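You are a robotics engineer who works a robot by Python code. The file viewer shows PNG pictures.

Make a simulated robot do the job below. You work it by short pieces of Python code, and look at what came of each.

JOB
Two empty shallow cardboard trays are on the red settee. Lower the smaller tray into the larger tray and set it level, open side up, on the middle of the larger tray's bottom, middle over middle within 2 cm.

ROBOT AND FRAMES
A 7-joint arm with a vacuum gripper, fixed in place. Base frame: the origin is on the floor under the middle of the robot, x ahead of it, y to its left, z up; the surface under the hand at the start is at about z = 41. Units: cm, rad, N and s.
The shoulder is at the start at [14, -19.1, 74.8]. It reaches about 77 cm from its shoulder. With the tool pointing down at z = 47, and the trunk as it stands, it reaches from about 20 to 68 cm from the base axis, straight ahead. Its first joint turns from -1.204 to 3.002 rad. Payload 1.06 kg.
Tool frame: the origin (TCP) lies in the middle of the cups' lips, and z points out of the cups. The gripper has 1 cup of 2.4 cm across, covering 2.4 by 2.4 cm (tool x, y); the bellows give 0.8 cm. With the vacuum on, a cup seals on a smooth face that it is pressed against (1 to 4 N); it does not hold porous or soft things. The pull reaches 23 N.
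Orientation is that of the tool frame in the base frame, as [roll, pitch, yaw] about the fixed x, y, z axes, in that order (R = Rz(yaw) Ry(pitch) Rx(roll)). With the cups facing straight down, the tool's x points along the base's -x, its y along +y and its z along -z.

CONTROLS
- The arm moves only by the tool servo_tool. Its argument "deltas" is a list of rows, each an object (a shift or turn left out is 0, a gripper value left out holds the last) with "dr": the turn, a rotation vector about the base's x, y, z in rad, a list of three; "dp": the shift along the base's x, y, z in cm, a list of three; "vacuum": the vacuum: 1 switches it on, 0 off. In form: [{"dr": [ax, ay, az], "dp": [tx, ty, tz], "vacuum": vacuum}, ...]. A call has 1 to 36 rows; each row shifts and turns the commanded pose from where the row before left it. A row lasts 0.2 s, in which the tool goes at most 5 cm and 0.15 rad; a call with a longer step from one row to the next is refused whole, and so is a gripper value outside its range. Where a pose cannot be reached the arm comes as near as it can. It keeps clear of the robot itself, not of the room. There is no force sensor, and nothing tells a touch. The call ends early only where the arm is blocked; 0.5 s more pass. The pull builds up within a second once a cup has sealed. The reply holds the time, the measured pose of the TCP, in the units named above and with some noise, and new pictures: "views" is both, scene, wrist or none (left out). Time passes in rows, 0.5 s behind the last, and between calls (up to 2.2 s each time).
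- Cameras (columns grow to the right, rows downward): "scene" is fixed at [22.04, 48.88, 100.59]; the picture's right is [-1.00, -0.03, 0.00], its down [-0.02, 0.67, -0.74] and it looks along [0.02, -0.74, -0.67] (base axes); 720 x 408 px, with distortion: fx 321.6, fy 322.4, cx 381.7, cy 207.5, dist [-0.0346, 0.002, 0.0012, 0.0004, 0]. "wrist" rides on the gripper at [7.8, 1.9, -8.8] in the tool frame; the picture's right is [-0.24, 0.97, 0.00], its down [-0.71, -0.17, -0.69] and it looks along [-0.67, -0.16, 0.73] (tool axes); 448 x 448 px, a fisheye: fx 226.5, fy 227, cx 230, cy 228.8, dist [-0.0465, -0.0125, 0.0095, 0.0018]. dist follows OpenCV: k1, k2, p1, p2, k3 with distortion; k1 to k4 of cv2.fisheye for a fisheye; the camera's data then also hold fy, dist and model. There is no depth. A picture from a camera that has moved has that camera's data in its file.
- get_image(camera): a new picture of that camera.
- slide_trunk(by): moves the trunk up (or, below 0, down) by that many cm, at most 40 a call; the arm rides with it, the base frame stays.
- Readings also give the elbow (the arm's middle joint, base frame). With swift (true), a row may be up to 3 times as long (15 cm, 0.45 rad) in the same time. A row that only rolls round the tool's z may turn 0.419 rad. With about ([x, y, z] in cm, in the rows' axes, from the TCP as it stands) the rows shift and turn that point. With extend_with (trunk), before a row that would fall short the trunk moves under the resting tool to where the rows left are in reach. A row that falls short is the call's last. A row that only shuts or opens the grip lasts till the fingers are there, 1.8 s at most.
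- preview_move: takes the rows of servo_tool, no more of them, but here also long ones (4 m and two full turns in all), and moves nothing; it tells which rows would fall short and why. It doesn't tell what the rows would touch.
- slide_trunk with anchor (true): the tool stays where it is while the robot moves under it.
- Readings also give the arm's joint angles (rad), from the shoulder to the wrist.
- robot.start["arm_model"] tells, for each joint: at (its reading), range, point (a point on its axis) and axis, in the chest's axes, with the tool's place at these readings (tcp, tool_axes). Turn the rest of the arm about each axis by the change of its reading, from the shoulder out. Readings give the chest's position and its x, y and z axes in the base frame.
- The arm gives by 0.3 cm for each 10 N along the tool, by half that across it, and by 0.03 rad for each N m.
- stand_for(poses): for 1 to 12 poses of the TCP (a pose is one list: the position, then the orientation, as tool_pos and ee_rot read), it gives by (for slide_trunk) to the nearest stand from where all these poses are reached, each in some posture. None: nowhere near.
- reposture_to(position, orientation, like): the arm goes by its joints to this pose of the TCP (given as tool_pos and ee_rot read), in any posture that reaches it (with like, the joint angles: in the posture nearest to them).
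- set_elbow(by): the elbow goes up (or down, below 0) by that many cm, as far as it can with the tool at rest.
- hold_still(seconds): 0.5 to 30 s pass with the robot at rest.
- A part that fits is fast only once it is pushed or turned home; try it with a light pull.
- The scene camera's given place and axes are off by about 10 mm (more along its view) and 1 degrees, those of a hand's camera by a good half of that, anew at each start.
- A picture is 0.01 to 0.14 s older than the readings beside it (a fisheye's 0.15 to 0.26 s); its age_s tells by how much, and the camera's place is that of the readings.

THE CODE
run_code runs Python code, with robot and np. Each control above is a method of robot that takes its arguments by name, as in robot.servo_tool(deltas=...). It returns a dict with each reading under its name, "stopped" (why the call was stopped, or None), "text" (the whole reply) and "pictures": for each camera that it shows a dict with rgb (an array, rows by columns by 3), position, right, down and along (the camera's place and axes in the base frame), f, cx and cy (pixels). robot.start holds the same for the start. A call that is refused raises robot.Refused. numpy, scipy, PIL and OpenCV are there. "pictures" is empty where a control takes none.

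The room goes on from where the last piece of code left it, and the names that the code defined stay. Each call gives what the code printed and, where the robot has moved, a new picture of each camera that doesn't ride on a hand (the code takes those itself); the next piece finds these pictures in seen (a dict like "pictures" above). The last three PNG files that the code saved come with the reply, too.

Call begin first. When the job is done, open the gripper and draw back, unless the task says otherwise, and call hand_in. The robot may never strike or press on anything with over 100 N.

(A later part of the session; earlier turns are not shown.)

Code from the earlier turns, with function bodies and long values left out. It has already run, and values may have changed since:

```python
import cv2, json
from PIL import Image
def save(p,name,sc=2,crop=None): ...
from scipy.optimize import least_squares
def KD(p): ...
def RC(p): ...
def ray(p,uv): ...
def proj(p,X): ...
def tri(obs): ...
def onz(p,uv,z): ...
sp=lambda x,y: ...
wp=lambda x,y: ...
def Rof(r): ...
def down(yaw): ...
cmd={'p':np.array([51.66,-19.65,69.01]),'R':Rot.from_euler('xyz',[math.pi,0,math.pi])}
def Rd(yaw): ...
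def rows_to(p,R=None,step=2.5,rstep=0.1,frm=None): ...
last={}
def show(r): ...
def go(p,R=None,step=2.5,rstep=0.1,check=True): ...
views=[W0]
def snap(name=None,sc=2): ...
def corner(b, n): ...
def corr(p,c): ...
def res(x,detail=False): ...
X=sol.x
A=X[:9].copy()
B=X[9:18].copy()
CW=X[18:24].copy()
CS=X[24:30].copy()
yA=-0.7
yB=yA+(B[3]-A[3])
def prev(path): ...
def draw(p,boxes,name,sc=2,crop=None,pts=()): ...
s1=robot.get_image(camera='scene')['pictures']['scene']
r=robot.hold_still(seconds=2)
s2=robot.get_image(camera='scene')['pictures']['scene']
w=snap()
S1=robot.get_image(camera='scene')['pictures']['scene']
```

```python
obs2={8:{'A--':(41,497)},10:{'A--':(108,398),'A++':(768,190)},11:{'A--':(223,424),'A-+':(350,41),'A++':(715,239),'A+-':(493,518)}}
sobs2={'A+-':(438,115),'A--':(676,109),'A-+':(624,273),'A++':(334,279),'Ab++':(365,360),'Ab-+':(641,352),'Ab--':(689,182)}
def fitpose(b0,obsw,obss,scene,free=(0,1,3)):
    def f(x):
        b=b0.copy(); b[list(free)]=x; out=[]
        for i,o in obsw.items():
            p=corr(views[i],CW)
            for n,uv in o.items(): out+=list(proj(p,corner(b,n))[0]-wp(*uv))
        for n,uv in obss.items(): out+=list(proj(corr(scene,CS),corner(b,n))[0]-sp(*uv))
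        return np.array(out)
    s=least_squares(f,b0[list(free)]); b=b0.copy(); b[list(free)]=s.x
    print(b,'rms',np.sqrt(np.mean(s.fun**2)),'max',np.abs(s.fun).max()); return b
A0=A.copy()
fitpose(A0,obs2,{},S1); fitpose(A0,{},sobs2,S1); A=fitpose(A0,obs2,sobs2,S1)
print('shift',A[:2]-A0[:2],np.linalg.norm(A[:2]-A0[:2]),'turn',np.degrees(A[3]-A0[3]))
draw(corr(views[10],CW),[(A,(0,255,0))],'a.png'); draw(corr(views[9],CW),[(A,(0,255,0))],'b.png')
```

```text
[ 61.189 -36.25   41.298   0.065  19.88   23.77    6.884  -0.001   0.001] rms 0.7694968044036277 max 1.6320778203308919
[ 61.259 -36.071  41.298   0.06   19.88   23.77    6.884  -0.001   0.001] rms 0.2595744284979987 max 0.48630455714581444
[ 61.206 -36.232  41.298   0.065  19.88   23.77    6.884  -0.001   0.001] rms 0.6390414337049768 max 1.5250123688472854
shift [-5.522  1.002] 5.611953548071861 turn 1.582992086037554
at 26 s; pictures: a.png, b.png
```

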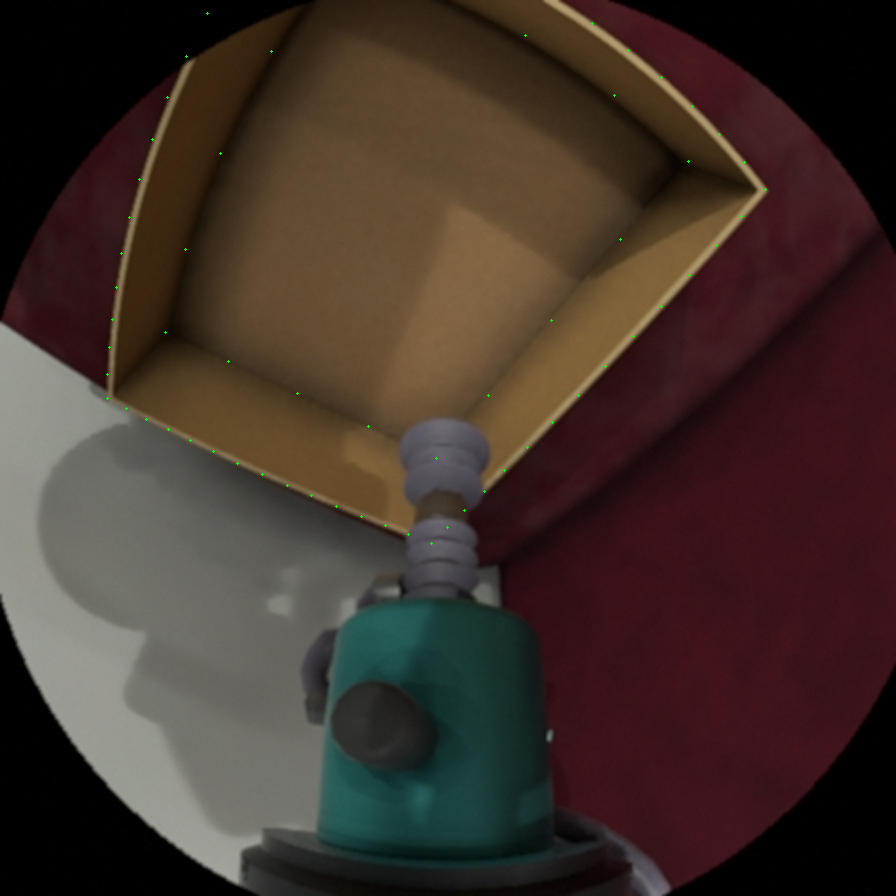

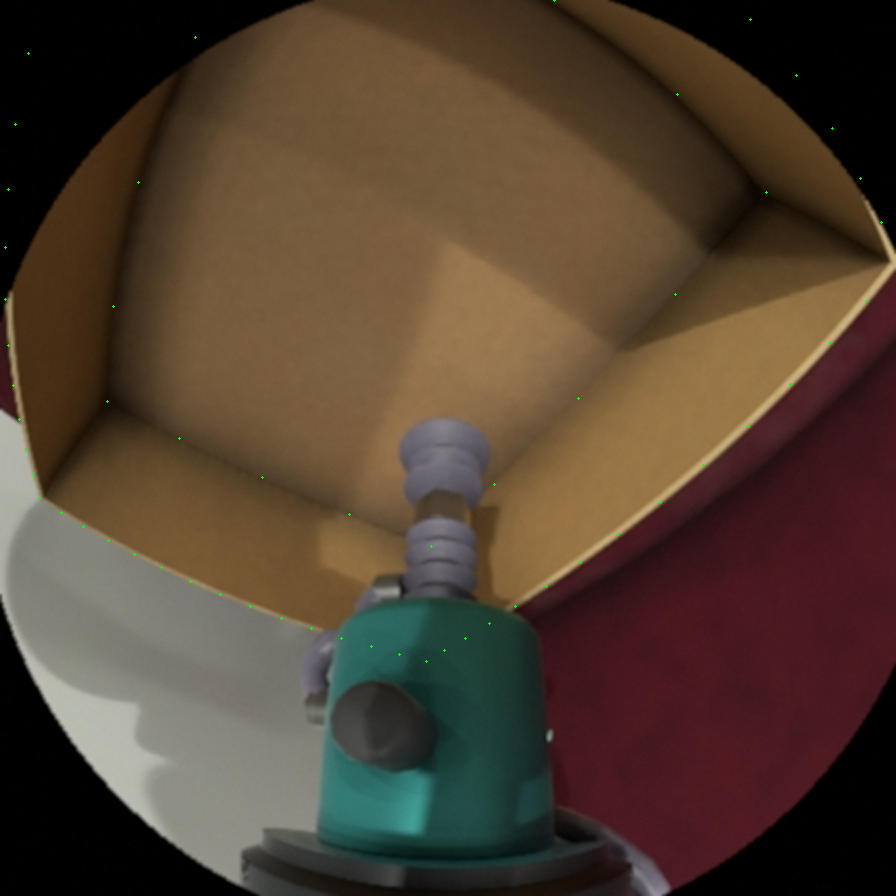

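```python
if go([A[0],A[1],52],Rd(yA)):
    w=snap(); draw(corr(w,CW),[(A,(0,255,0))],'a.png')
    if go([A[0],A[1],43.2],Rd(yA),step=1.2):
        w=snap(); draw(corr(w,CW),[(A,(0,255,0))],'b.png')
        s=robot.get_image(camera='scene')['pictures']['scene']; draw(corr(s,CS),[(A,(0,255,0))],'s.png',5,(180,60,330,210),[last['r']['tool_pos']])
print(last['r']['text'])
```

```text
t 27.0 pos [61.1, -36.41, 51.81] rot [-3.141, -0.004, 2.444] q [2.199, 0.937, -1.398, 1.03, -1.676, 1.532, -2.358] elbow [33.78, -42.12, 71.57] trunk [-5.0, 44.2] stopped None
view 12 [ 56.4  -29.92  60.73]
t 29.5 pos [61.26, -36.27, 43.04] rot [-3.141, -0.003, 2.442] q [2.033, 0.873, -1.405, 0.916, -1.684, 1.349, -2.405] elbow [34.38, -40.32, 67.73] trunk [-5.0, 44.2] stopped None
view 13 [ 56.51 -29.88  51.98]
t: 29.5
tool_pos: [61.26, -36.27, 43.04]
ee_rot: [-3.141, -0.003, 2.442]
joint angles: [2.033, 0.873, -1.405, 0.916, -1.684, 1.349, -2.405]
elbow: [34.38, -40.32, 67.73]
joints allow a turn about the tool's z of: [5.411, -0.524]
trunk travel left (down, up): [-5.0, 44.2]
chest position: [12.52, -0.03, 76.35]
chest axes: [[0.6824, 0.0, -0.731], [0.0, 1.0, 0.0], [0.731, 0.0, 0.6824]]
at 30 s; pictures: scene, a.png, b.png, s.png
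```

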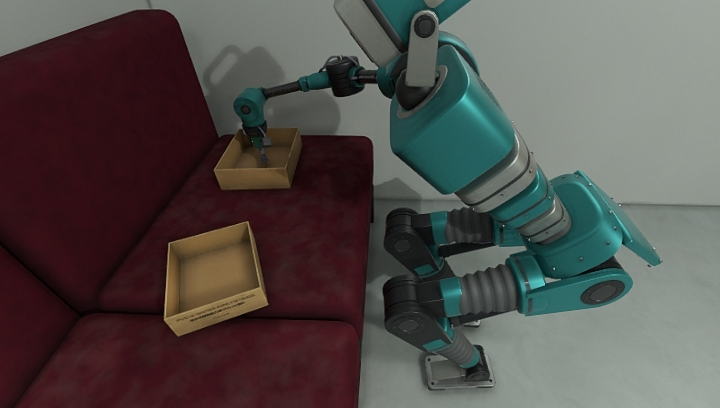

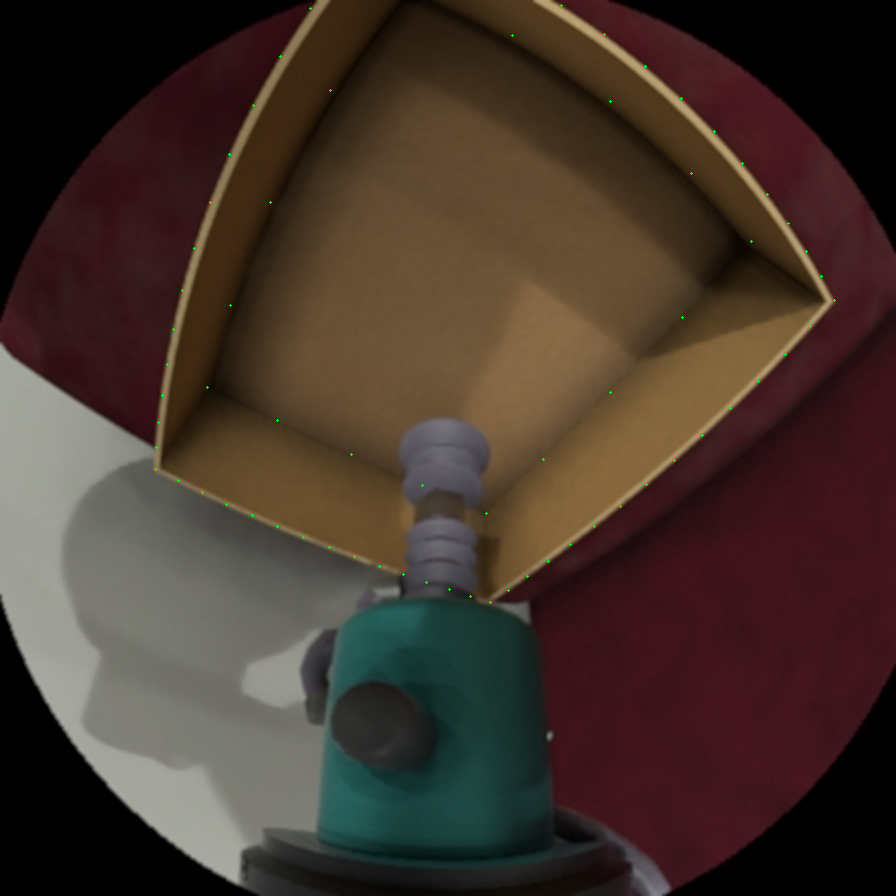

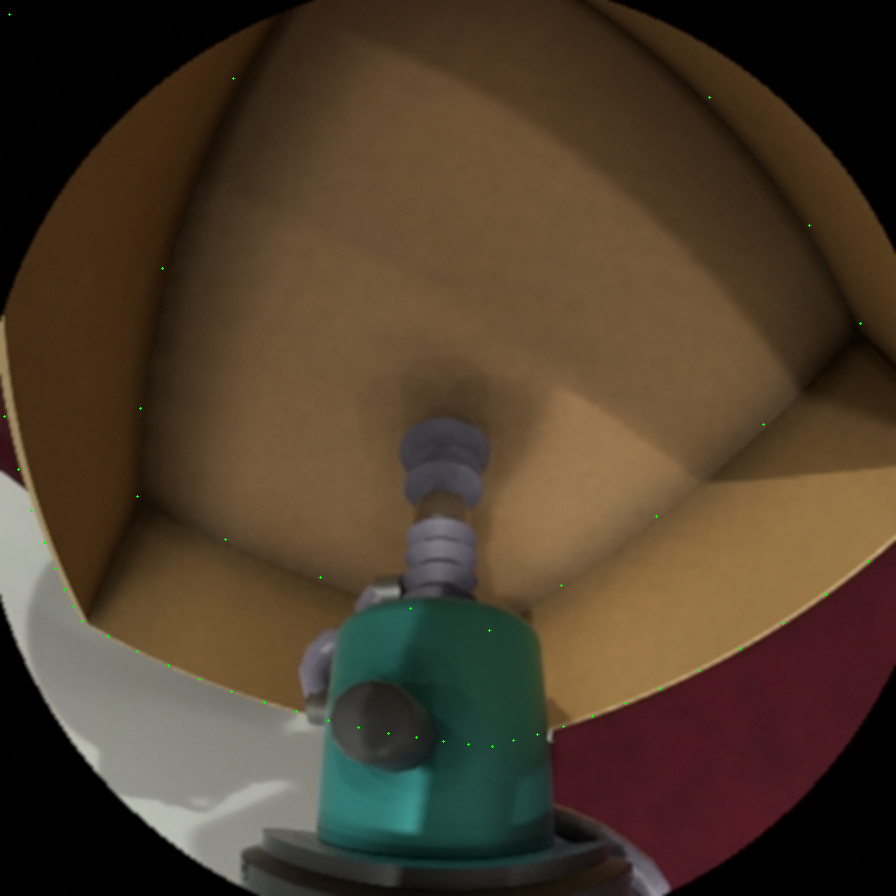

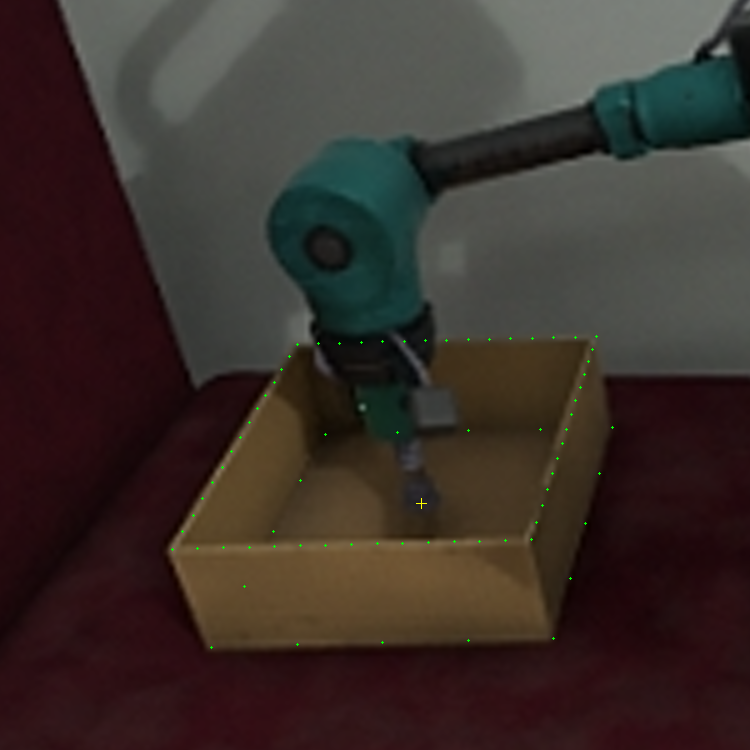

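```python
def crops(ws,name,box=(180,190,270,310),sc=4):
    a=np.hstack([w['rgb'][box[1]:box[3],box[0]:box[2]] for w in ws]); save(a,name,sc)
ws=[views[-1]]
for z in (42.2,41.8,41.5,41.2):
    go([A[0],A[1],z],step=0.5); ws.append(snap())
crops(ws,'c.png')
```

```text
t 30.8 pos [61.01, -36.18, 42.07] rot [-3.141, -0.003, 2.442] q [2.018, 0.862, -1.405, 0.897, -1.684, 1.33, -2.412] elbow [34.3, -39.98, 67.35] trunk [-5.0, 44.2] stopped None
view 14 [ 56.43 -29.86  50.95]
t 31.8 pos [61.25, -36.23, 41.73] rot [-3.141, -0.003, 2.442] q [2.011, 0.857, -1.405, 0.888, -1.684, 1.321, -2.417] elbow [34.32, -40.1, 67.25] trunk [-5.0, 44.2] stopped None
view 15 [ 56.28 -29.83  50.48]
t 32.8 pos [61.11, -36.33, 41.4] rot [-3.141, -0.003, 2.442] q [2.005, 0.853, -1.405, 0.881, -1.684, 1.316, -2.419] elbow [34.39, -40.14, 67.21] trunk [-5.0, 44.2] stopped None
view 16 [ 56.36 -29.79  50.2 ]
t 33.8 pos [61.11, -36.2, 41.13] rot [3.14, -0.003, 2.442] q [2.0, 0.85, -1.405, 0.876, -1.682, 1.311, -2.423] elbow [34.67, -39.82, 66.8] trunk [-5.0, 44.2] stopped None
view 17 [ 56.39 -29.87  50.11]
at 34 s; pictures: scene, c.png
```

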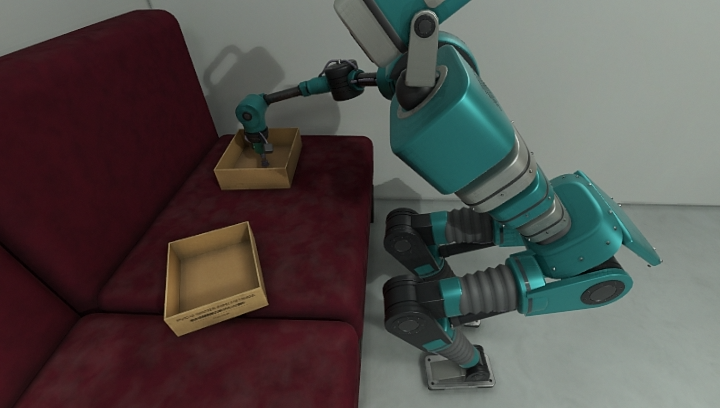

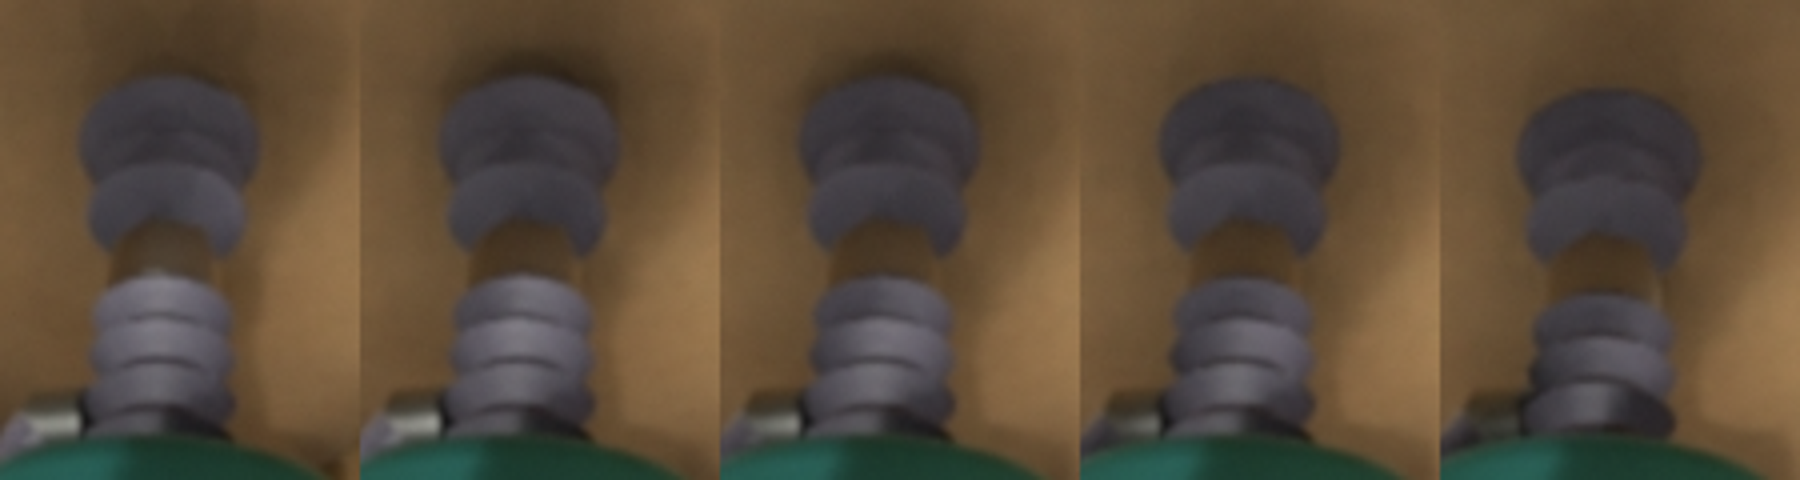

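```python
go([A[0],A[1],41.1],step=0.5)
r=robot.servo_tool(deltas=[{'vacuum':1}]+[{}]*4); print(r['text'])
ws=[snap()]
go([A[0],A[1],41.65],step=0.2); ws.append(snap())
d=(A0[:2]-A[:2]); d=d/np.linalg.norm(d)*2.0
go([A[0]+d[0],A[1]+d[1],41.65],step=0.25); ws.append(snap('b.png'))
crops(ws,'c.png')
s=robot.get_image(camera='scene')['pictures']['scene']; draw(corr(s,CS),[(A,(0,255,0)),(A0,(255,0,0))],'s.png',5,(180,60,330,210),[last['r']['tool_pos']])
```

```text
t 34.8 pos [61.16, -36.2, 41.13] rot [3.14, -0.003, 2.442] q [1.998, 0.848, -1.405, 0.873, -1.682, 1.309, -2.424] elbow [34.64, -39.73, 67.07] trunk [-5.0, 44.2] stopped None
t: 36.4
tool_pos: [61.16, -36.19, 41.11]
ee_rot: [3.14, -0.003, 2.442]
joint angles: [1.998, 0.848, -1.405, 0.873, -1.682, 1.307, -2.424]
elbow: [34.64, -39.73, 67.07]
joints allow a turn about the tool's z of: [5.411, -0.524]
trunk travel left (down, up): [-5.0, 44.2]
chest position: [12.52, -0.02, 76.35]
chest axes: [[0.6825, -0.0001, -0.7309], [0.0, 1.0, -0.0001], [0.7309, 0.0001, 0.6825]]
view 18 [ 56.44 -29.77  49.91]
t 37.8 pos [61.08, -36.27, 41.61] rot [3.14, -0.003, 2.442] q [2.005, 0.855, -1.405, 0.887, -1.684, 1.316, -2.417] elbow [34.48, -39.88, 66.94] trunk [-5.0, 44.2] stopped None
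view 19 [ 56.44 -29.78  50.31]
t 40.2 pos [63.14, -36.5, 41.48] rot [3.14, -0.003, 2.442] q [2.025, 0.766, -1.395, 0.716, -1.681, 1.325, -2.503] elbow [36.16, -38.35, 66.77] trunk [-5.0, 44.2] stopped None
view 20 [ 58.57 -30.12  50.43]
at 41 s; pictures: scene, b.png, c.png, s.png
```

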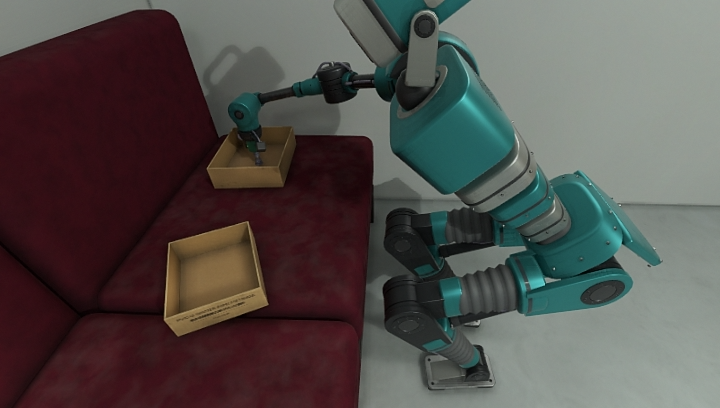

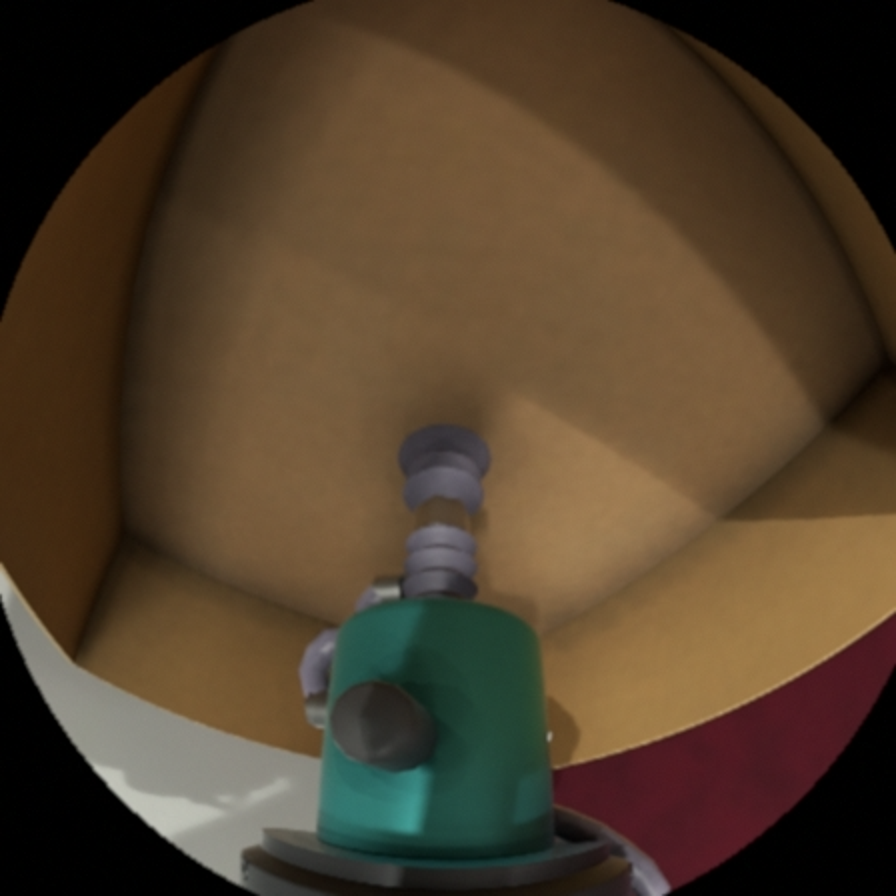

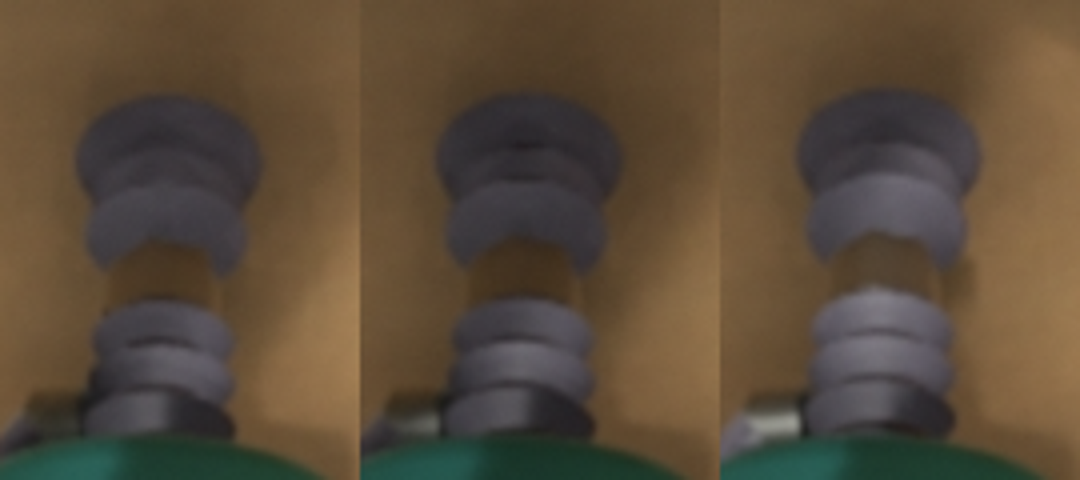

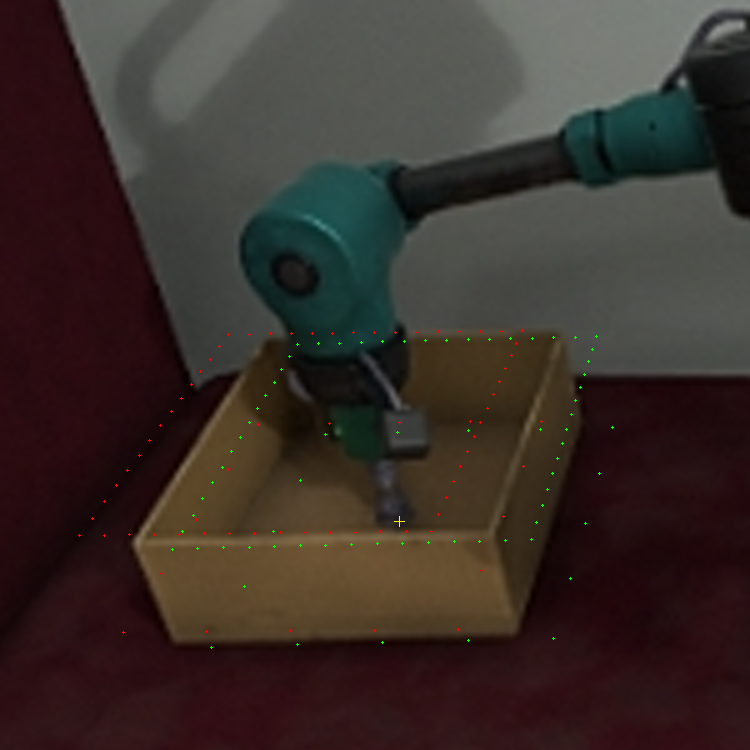

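```python
A1=A.copy(); px,py=cmd['p'][:2]
go([px,py,41.15],step=0.2)
robot.servo_tool(deltas=[{'vacuum':0}]+[{}]*5)
go([px,py,43],step=0.4)
go([px,py,53],step=1.5); snap('a.png')
go([61,-34,60],Rd(-0.8)); snap('b.png')
S2=robot.get_image(camera='scene')['pictures']['scene']; save(S2,'s.png',4,(130,100,330,360))
```

```text
t 41.4 pos [63.13, -36.56, 41.13] rot [3.14, -0.003, 2.442] q [2.019, 0.763, -1.395, 0.707, -1.679, 1.318, -2.508] elbow [36.22, -37.86, 66.51] trunk [-5.0, 44.2] stopped None
t 44.4 pos [63.18, -36.71, 42.73] rot [3.14, -0.001, 2.442] q [2.046, 0.789, -1.393, 0.754, -1.684, 1.349, -2.485] elbow [35.71, -38.73, 67.18] trunk [-5.0, 44.2] stopped None
t 46.2 pos [63.12, -36.55, 52.84] rot [3.14, -0.001, 2.442] q [2.224, 0.866, -1.372, 0.897, -1.696, 1.559, -2.421] elbow [35.21, -40.37, 71.91] trunk [-5.0, 44.2] stopped None
view 21 [ 58.52 -30.13  61.7 ]
t 47.9 pos [60.99, -34.09, 59.96] rot [-3.14, 0.001, 2.341] q [2.375, 0.932, -1.408, 1.107, -1.648, 1.698, -2.171] elbow [34.19, -41.7, 75.18] trunk [-5.0, 44.2] stopped None
view 22 [ 56.9  -27.24  68.6 ]
at 48 s; pictures: scene, a.png, b.png, s.png
```

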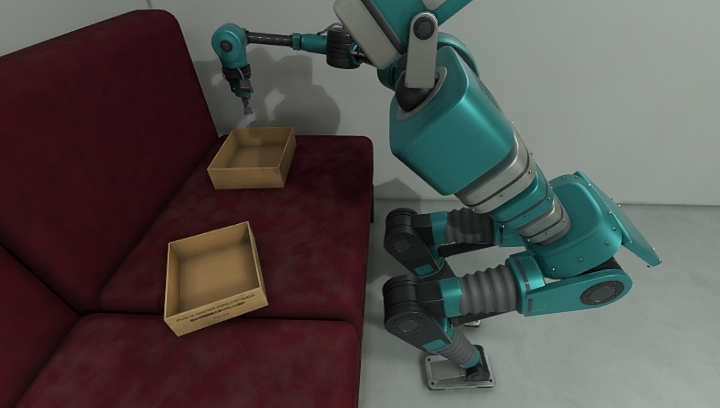

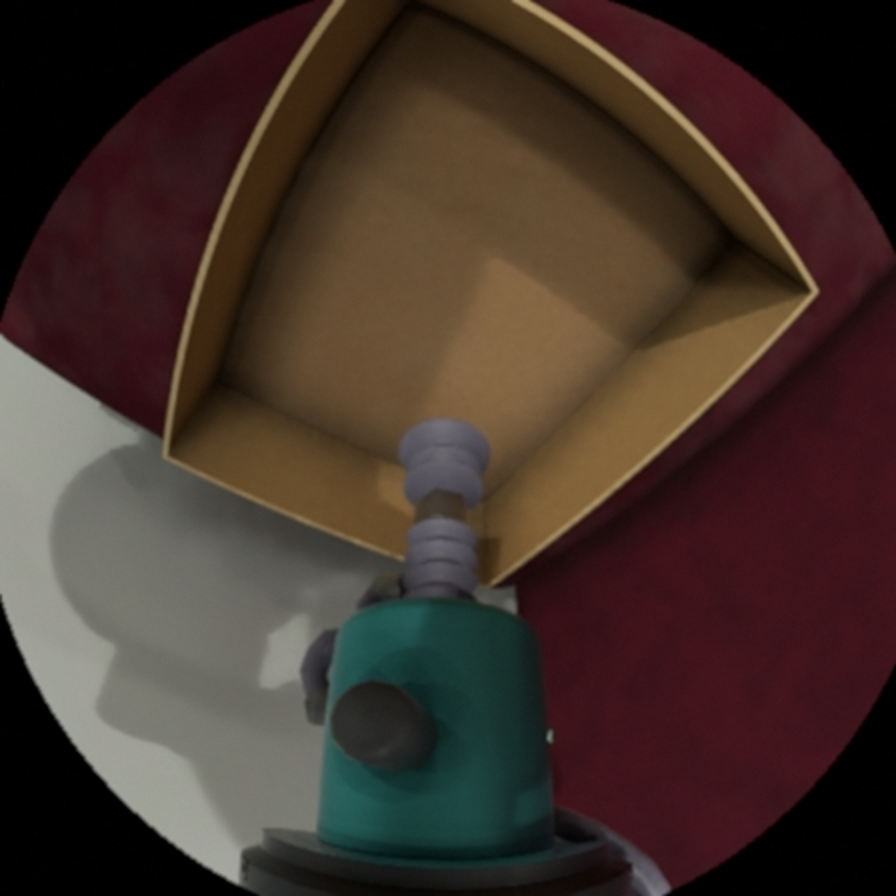

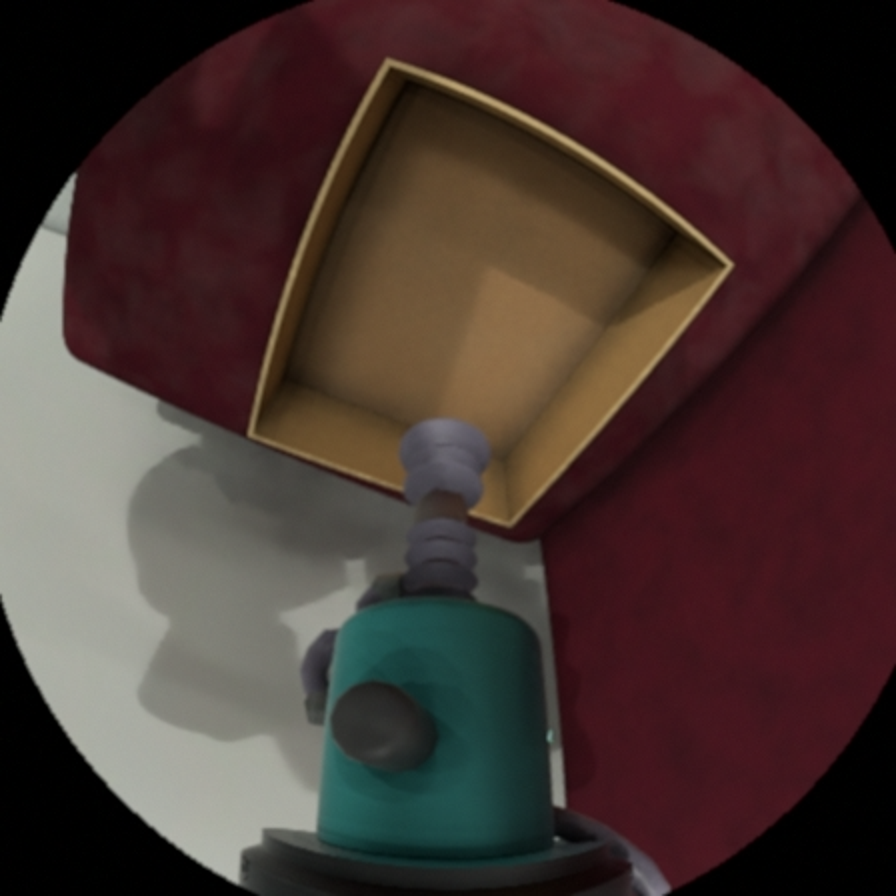

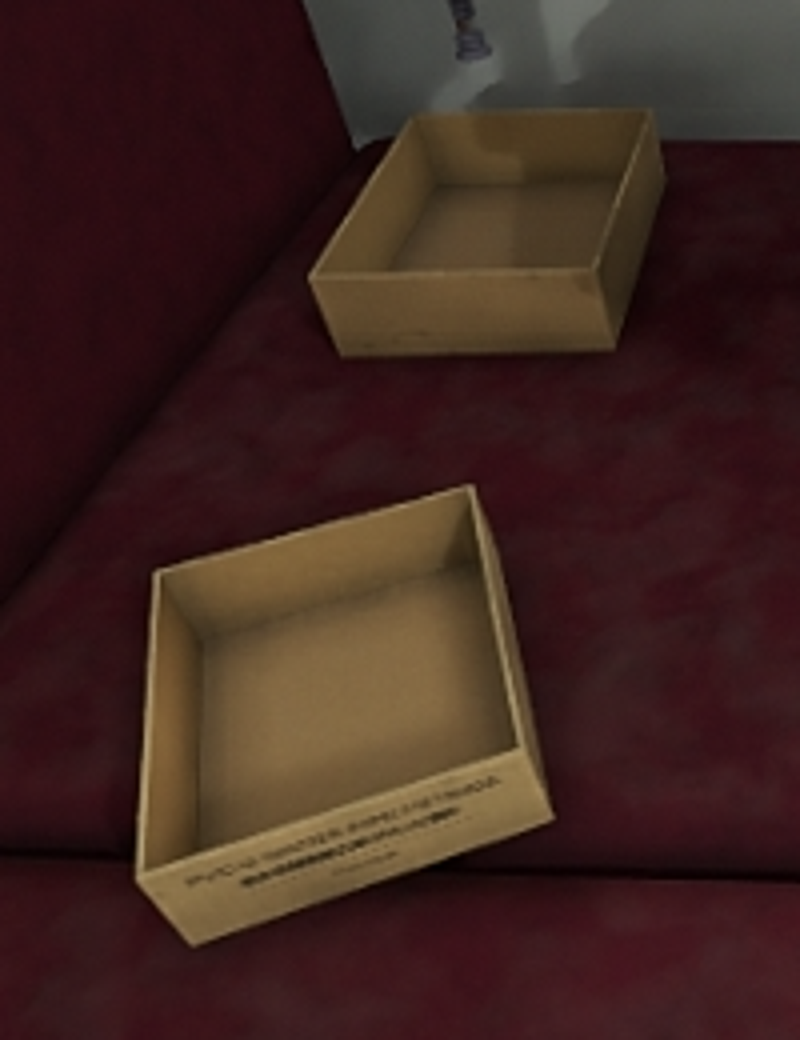

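```python
obs3={21:{'A--':(163,457),'A++':(820,291)},22:{'A--':(247,436),'A-+':(387,58),'A++':(734,265),'A+-':(511,527)}}
sobs3={'A+-':(413,114),'A--':(653,108),'A-+':(597,269),'A++':(308,275),'Ab++':(342,357),'Ab-+':(615,349),'Ab--':(666,179)}
fitpose(A0,obs3,{},S2); fitpose(A0,{},sobs3,S2); A=fitpose(A0,obs3,sobs3,S2)
print('from start',np.linalg.norm(A[:2]-A0[:2]),'from shifted',np.linalg.norm(A[:2]-A1[:2]))
yB=yA+(B[3]-A[3]); print(yB)
if go([B[0],B[1],58],Rd(yB)):
    w=snap(); draw(corr(w,CW),[(B,(0,255,0))],'a.png')
    if go([B[0],B[1],50],Rd(yB),step=1.5):
        w=snap(); draw(corr(w,CW),[(B,(0,255,0))],'b.png')
```

```text
[ 63.269 -36.587  41.298   0.064  19.88   23.77    6.884  -0.001   0.001] rms 0.5908711313686867 max 1.1290741667410202
[ 63.292 -36.411  41.298   0.066  19.88   23.77    6.884  -0.001   0.001] rms 0.24744221827281965 max 0.5607586902577282
[ 63.28  -36.572  41.298   0.064  19.88   23.77    6.884  -0.001   0.001] rms 0.4830042415847071 max 1.0034624350635681
from start 3.5106059603588986 from shifted 2.101829650704669
-0.32018825640530213
t 52.2 pos [57.89, 7.88, 57.83] rot [-3.137, 0.0, 2.82] q [2.356, 0.002, -1.443, 0.953, -1.676, 1.658, -1.874] elbow [43.99, -16.35, 73.86] trunk [-5.0, 44.2] stopped None
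view 23 [51.17 12.07 66.62]
t 54.3 pos [57.86, 7.72, 49.84] rot [-3.139, -0.001, 2.82] q [2.224, -0.003, -1.506, 0.923, -1.744, 1.525, -1.894] elbow [43.68, -16.1, 69.87] trunk [-5.0, 44.2] stopped None
view 24 [51.1  12.12 58.68]
at 55 s; pictures: scene, a.png, b.png
```

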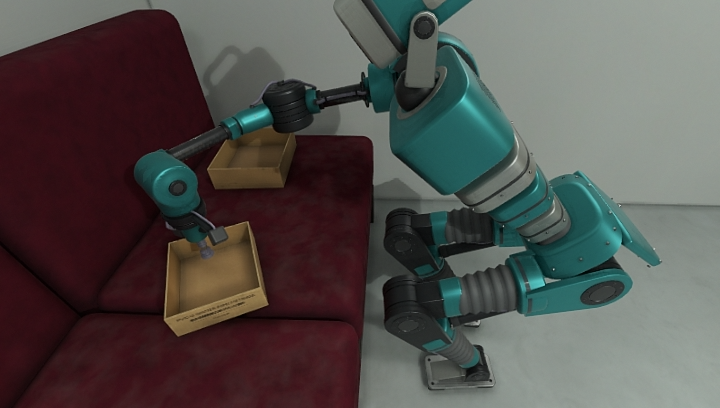

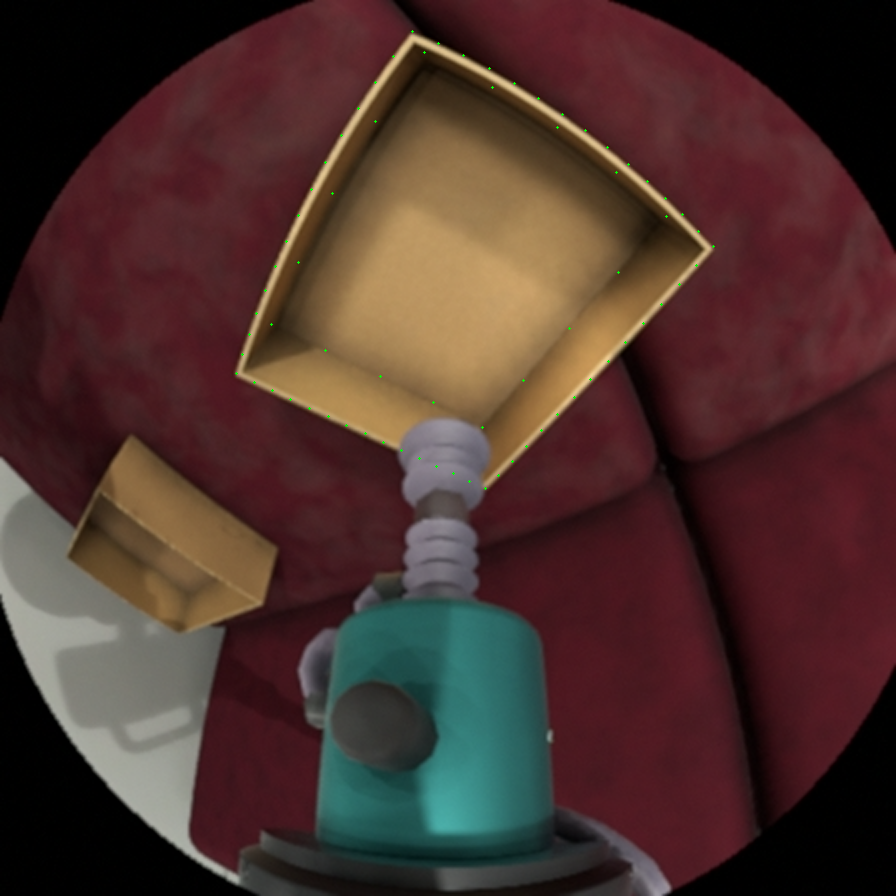

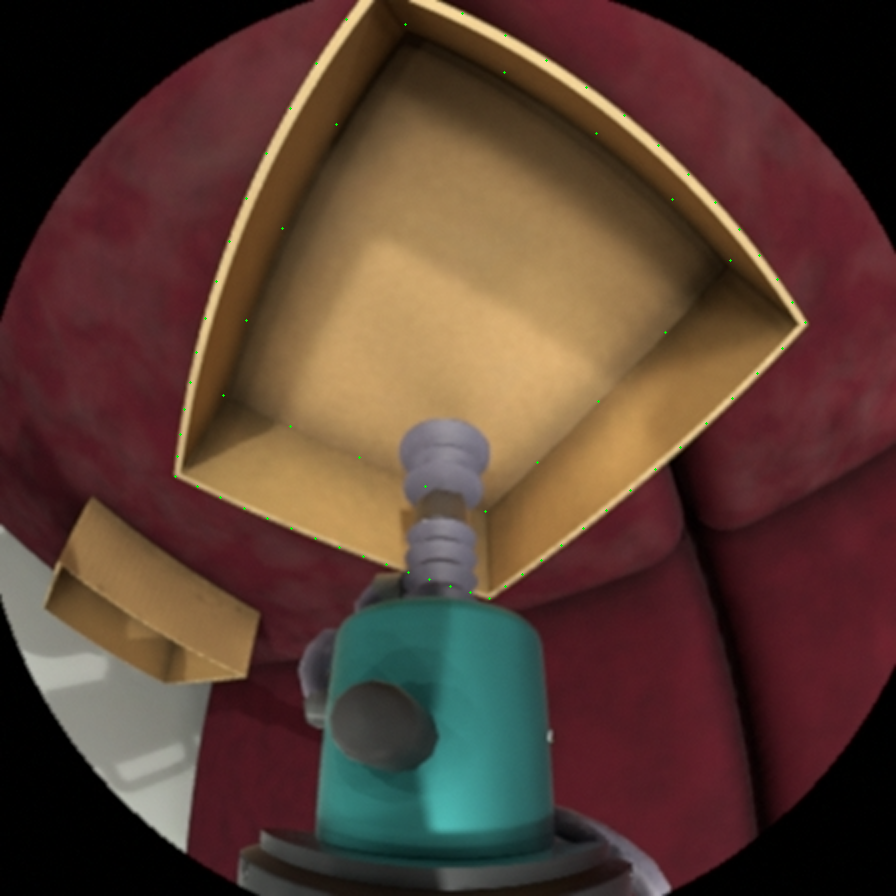

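```python
go([B[0],B[1],43],step=1.2); w=snap(); draw(corr(w,CW),[(B,(0,255,0))],'a.png')
ws=[w]
for z in (41.8,41.5,41.2):
    go([B[0],B[1],z],step=0.4); ws.append(snap())
crops(ws,'c.png')
draw(corr(ws[-1],CW),[(B,(0,255,0))],'b.png')
```

```text
t 56.3 pos [58.03, 7.81, 42.75] rot [-3.139, 0.0, 2.82] q [2.11, -0.04, -1.553, 0.815, -1.798, 1.403, -1.946] elbow [42.59, -15.26, 66.39] trunk [-5.0, 44.2] stopped None
view 25 [51.24 12.14 51.64]
t 58.0 pos [58.01, 7.88, 41.5] rot [-3.139, 0.0, 2.82] q [2.089, -0.049, -1.56, 0.791, -1.806, 1.381, -1.958] elbow [42.64, -14.76, 66.1] trunk [-5.0, 44.2] stopped None
view 26 [51.12 12.15 50.44]
t 59.0 pos [57.96, 7.82, 41.34] rot [-3.139, 0.0, 2.82] q [2.084, -0.052, -1.562, 0.784, -1.808, 1.375, -1.96] elbow [42.68, -14.49, 65.87] trunk [-5.0, 44.2] stopped None
view 27 [51.17 12.08 50.12]
t 60.0 pos [57.84, 7.87, 41.09] rot [-3.139, 0.0, 2.82] q [2.08, -0.054, -1.564, 0.777, -1.81, 1.372, -1.963] elbow [42.63, -14.98, 65.92] trunk [-5.0, 44.2] stopped None
view 28 [51.19 12.14 49.97]
at 60 s; pictures: scene, a.png, c.png, b.png
```

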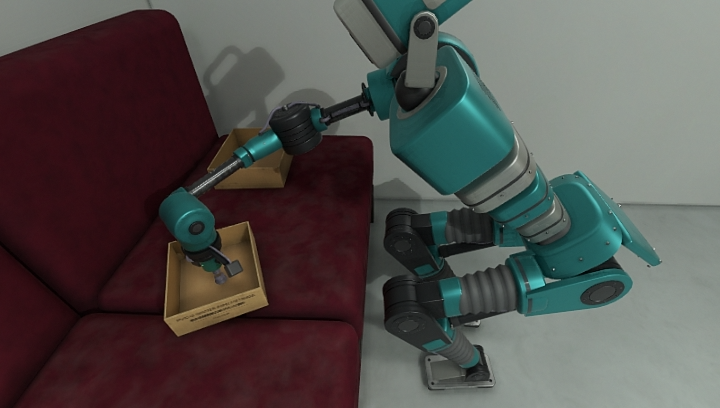

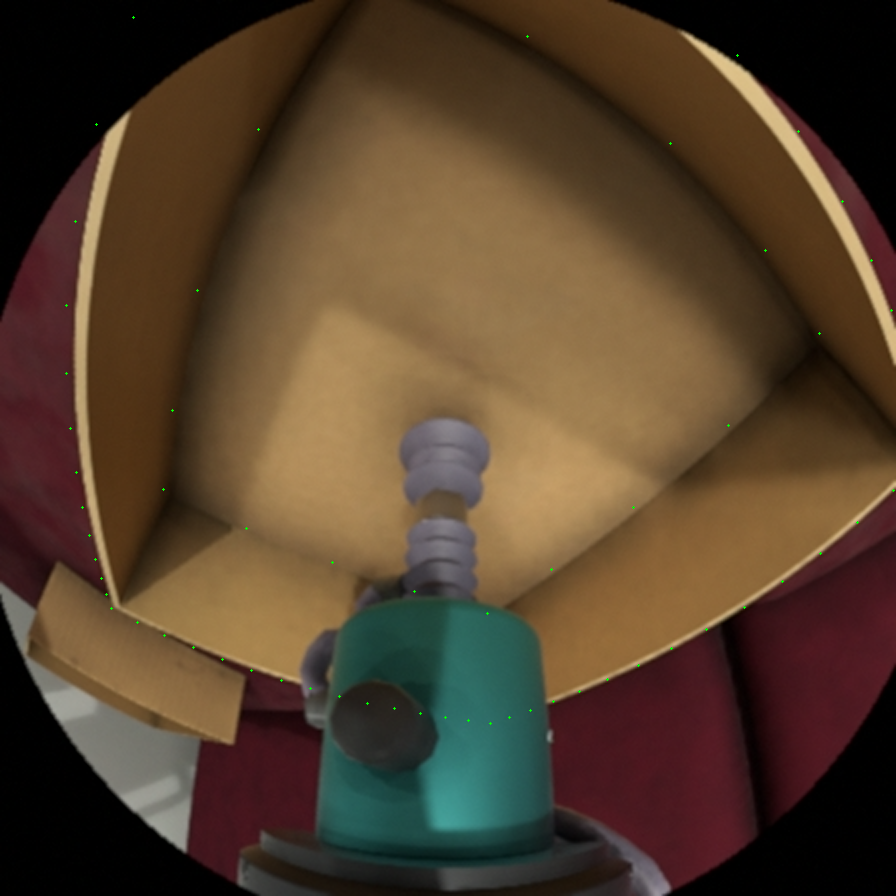

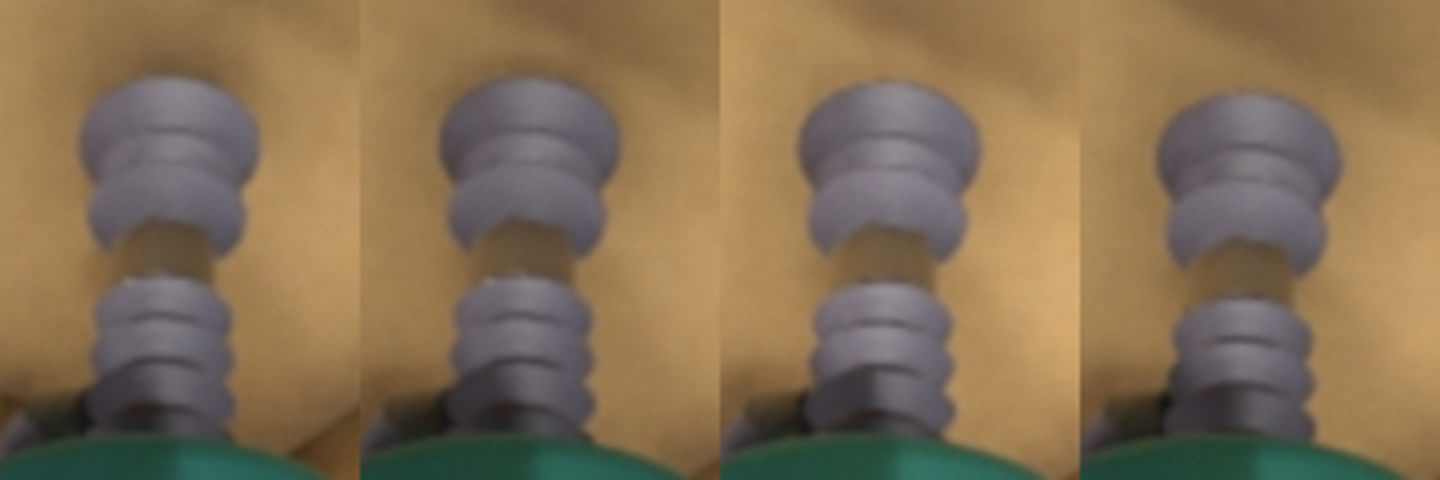

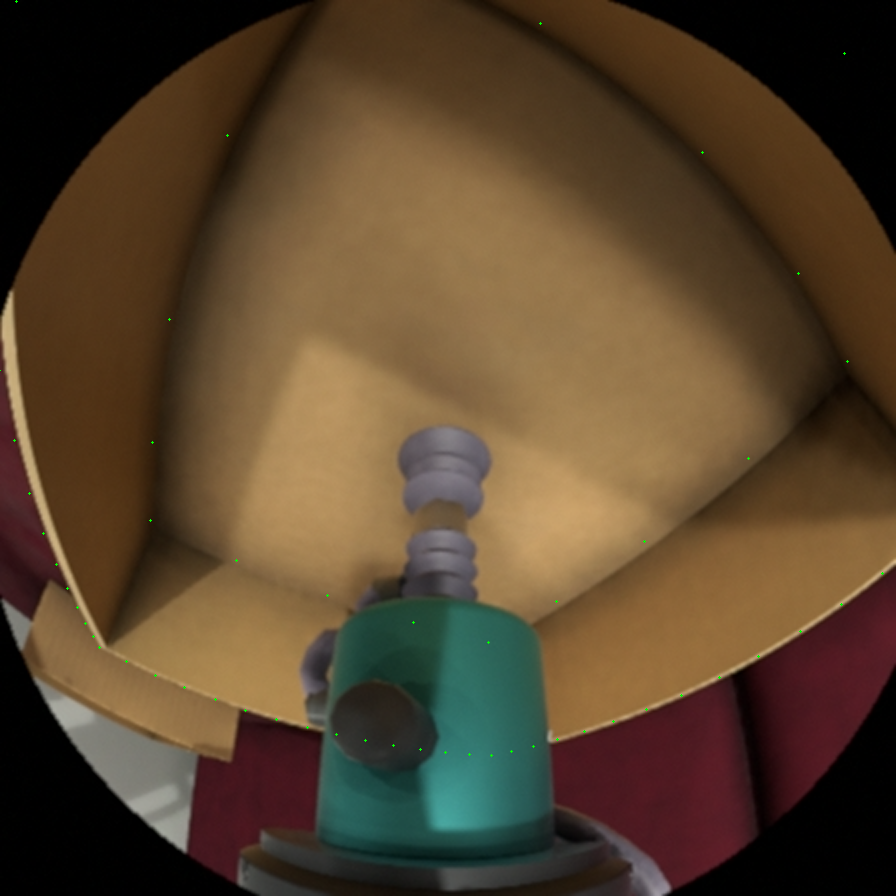

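```python
go([B[0],B[1],41.1],step=0.4)
robot.servo_tool(deltas=[{'vacuum':1}]+[{}]*5)
wg=snap()
def held(r=None):
    p=cmd['p']; b=B.copy(); b[0],b[1]=p[0],p[1]; b[2]=B[2]+p[2]-41.3
    b[3]=B[3]+(cmd['R']*Rd(yB).inv()).as_rotvec()[2]; return b
go([B[0],B[1],44],step=0.5); w=snap()
go([B[0],B[1],54],step=1.2); w=snap(); draw(corr(w,CW),[(held(),(0,255,0)),(A,(0,255,255))],'a.png')
s=robot.get_image(camera='scene')['pictures']['scene']; draw(corr(s,CS),[(held(),(0,255,0)),(A,(0,255,255))],'s.png',4,(110,100,330,360))
```

```text
t 61.0 pos [57.95, 7.68, 40.9] rot [-3.139, 0.0, 2.82] q [2.079, -0.054, -1.564, 0.775, -1.81, 1.37, -1.965] elbow [42.48, -14.5, 65.75] trunk [-5.0, 44.2] stopped None
view 29 [51.11 12.11 49.84]
t 64.8 pos [57.78, 7.78, 43.72] rot [-3.138, 0.001, 2.819] q [2.126, -0.031, -1.548, 0.84, -1.792, 1.419, -1.932] elbow [43.13, -15.43, 66.78] trunk [-5.0, 44.2] stopped None
view 30 [51.09 12.15 52.53]
t 67.6 pos [57.91, 7.8, 53.81] rot [-3.138, 0.0, 2.816] q [2.292, 0.007, -1.477, 0.953, -1.707, 1.59, -1.878] elbow [44.35, -16.23, 71.88] trunk [-5.0, 44.2] stopped None
view 31 [51.18 12.08 62.59]
at 68 s; pictures: scene, a.png, s.png
```

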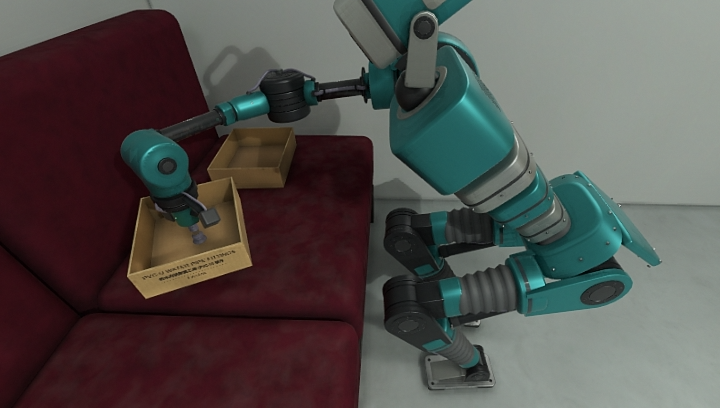

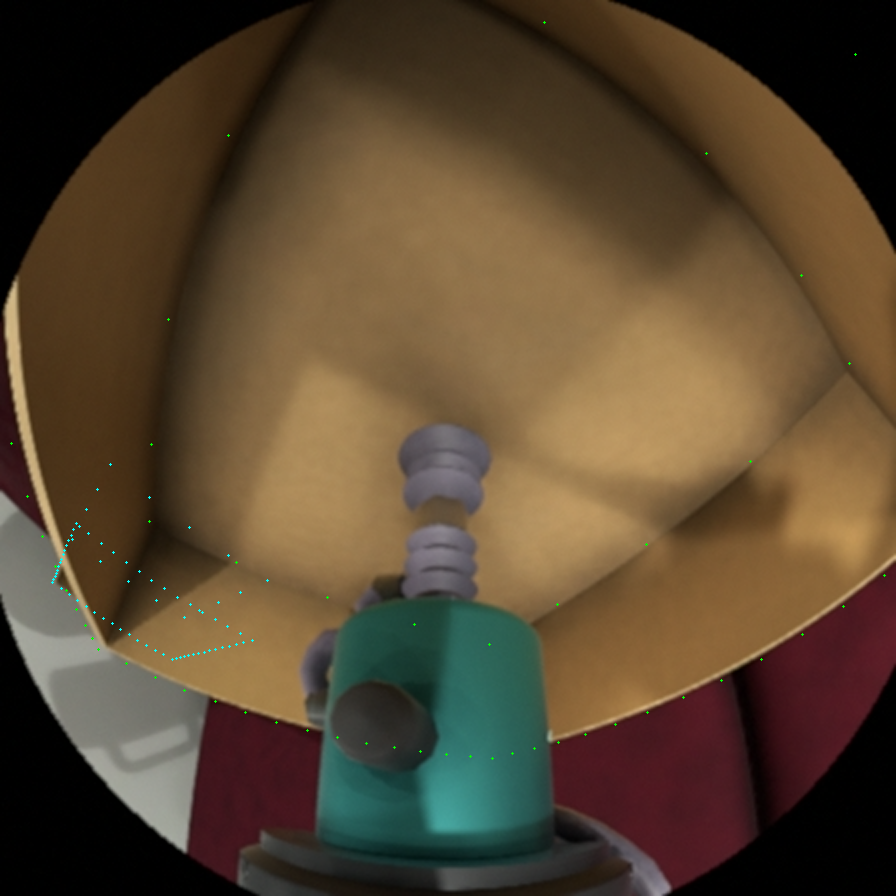

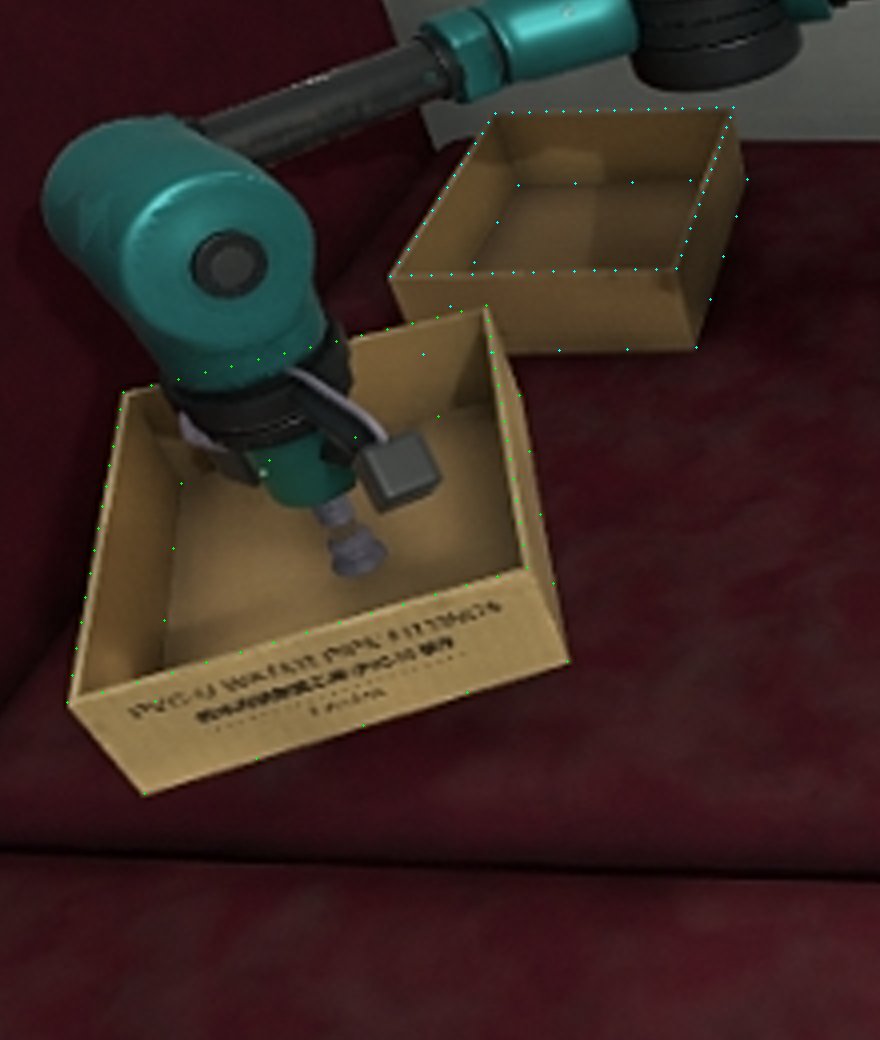

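```python
def look(sc=6,crop=(185,70,315,200)):
    w=snap(); draw(corr(w,CW),[(held(),(0,255,0)),(A,(0,255,255))],'a.png')
    s=robot.get_image(camera='scene')['pictures']['scene']; draw(corr(s,CS),[(held(),(0,255,0)),(A,(0,255,255))],'s.png',sc,crop); return s
if go([A[0],A[1],54],Rd(yA),step=1.5): 
    s=look()
```

```text
t 74.4 pos [63.58, -36.65, 53.75] rot [3.139, 0.002, 2.444] q [2.255, 0.862, -1.393, 0.887, -1.686, 1.571, -2.428] elbow [35.32, -40.2, 72.4] trunk [-5.0, 44.2] stopped None
view 32 [ 58.65 -30.21  62.47]
at 75 s; pictures: scene, a.png, s.png
```

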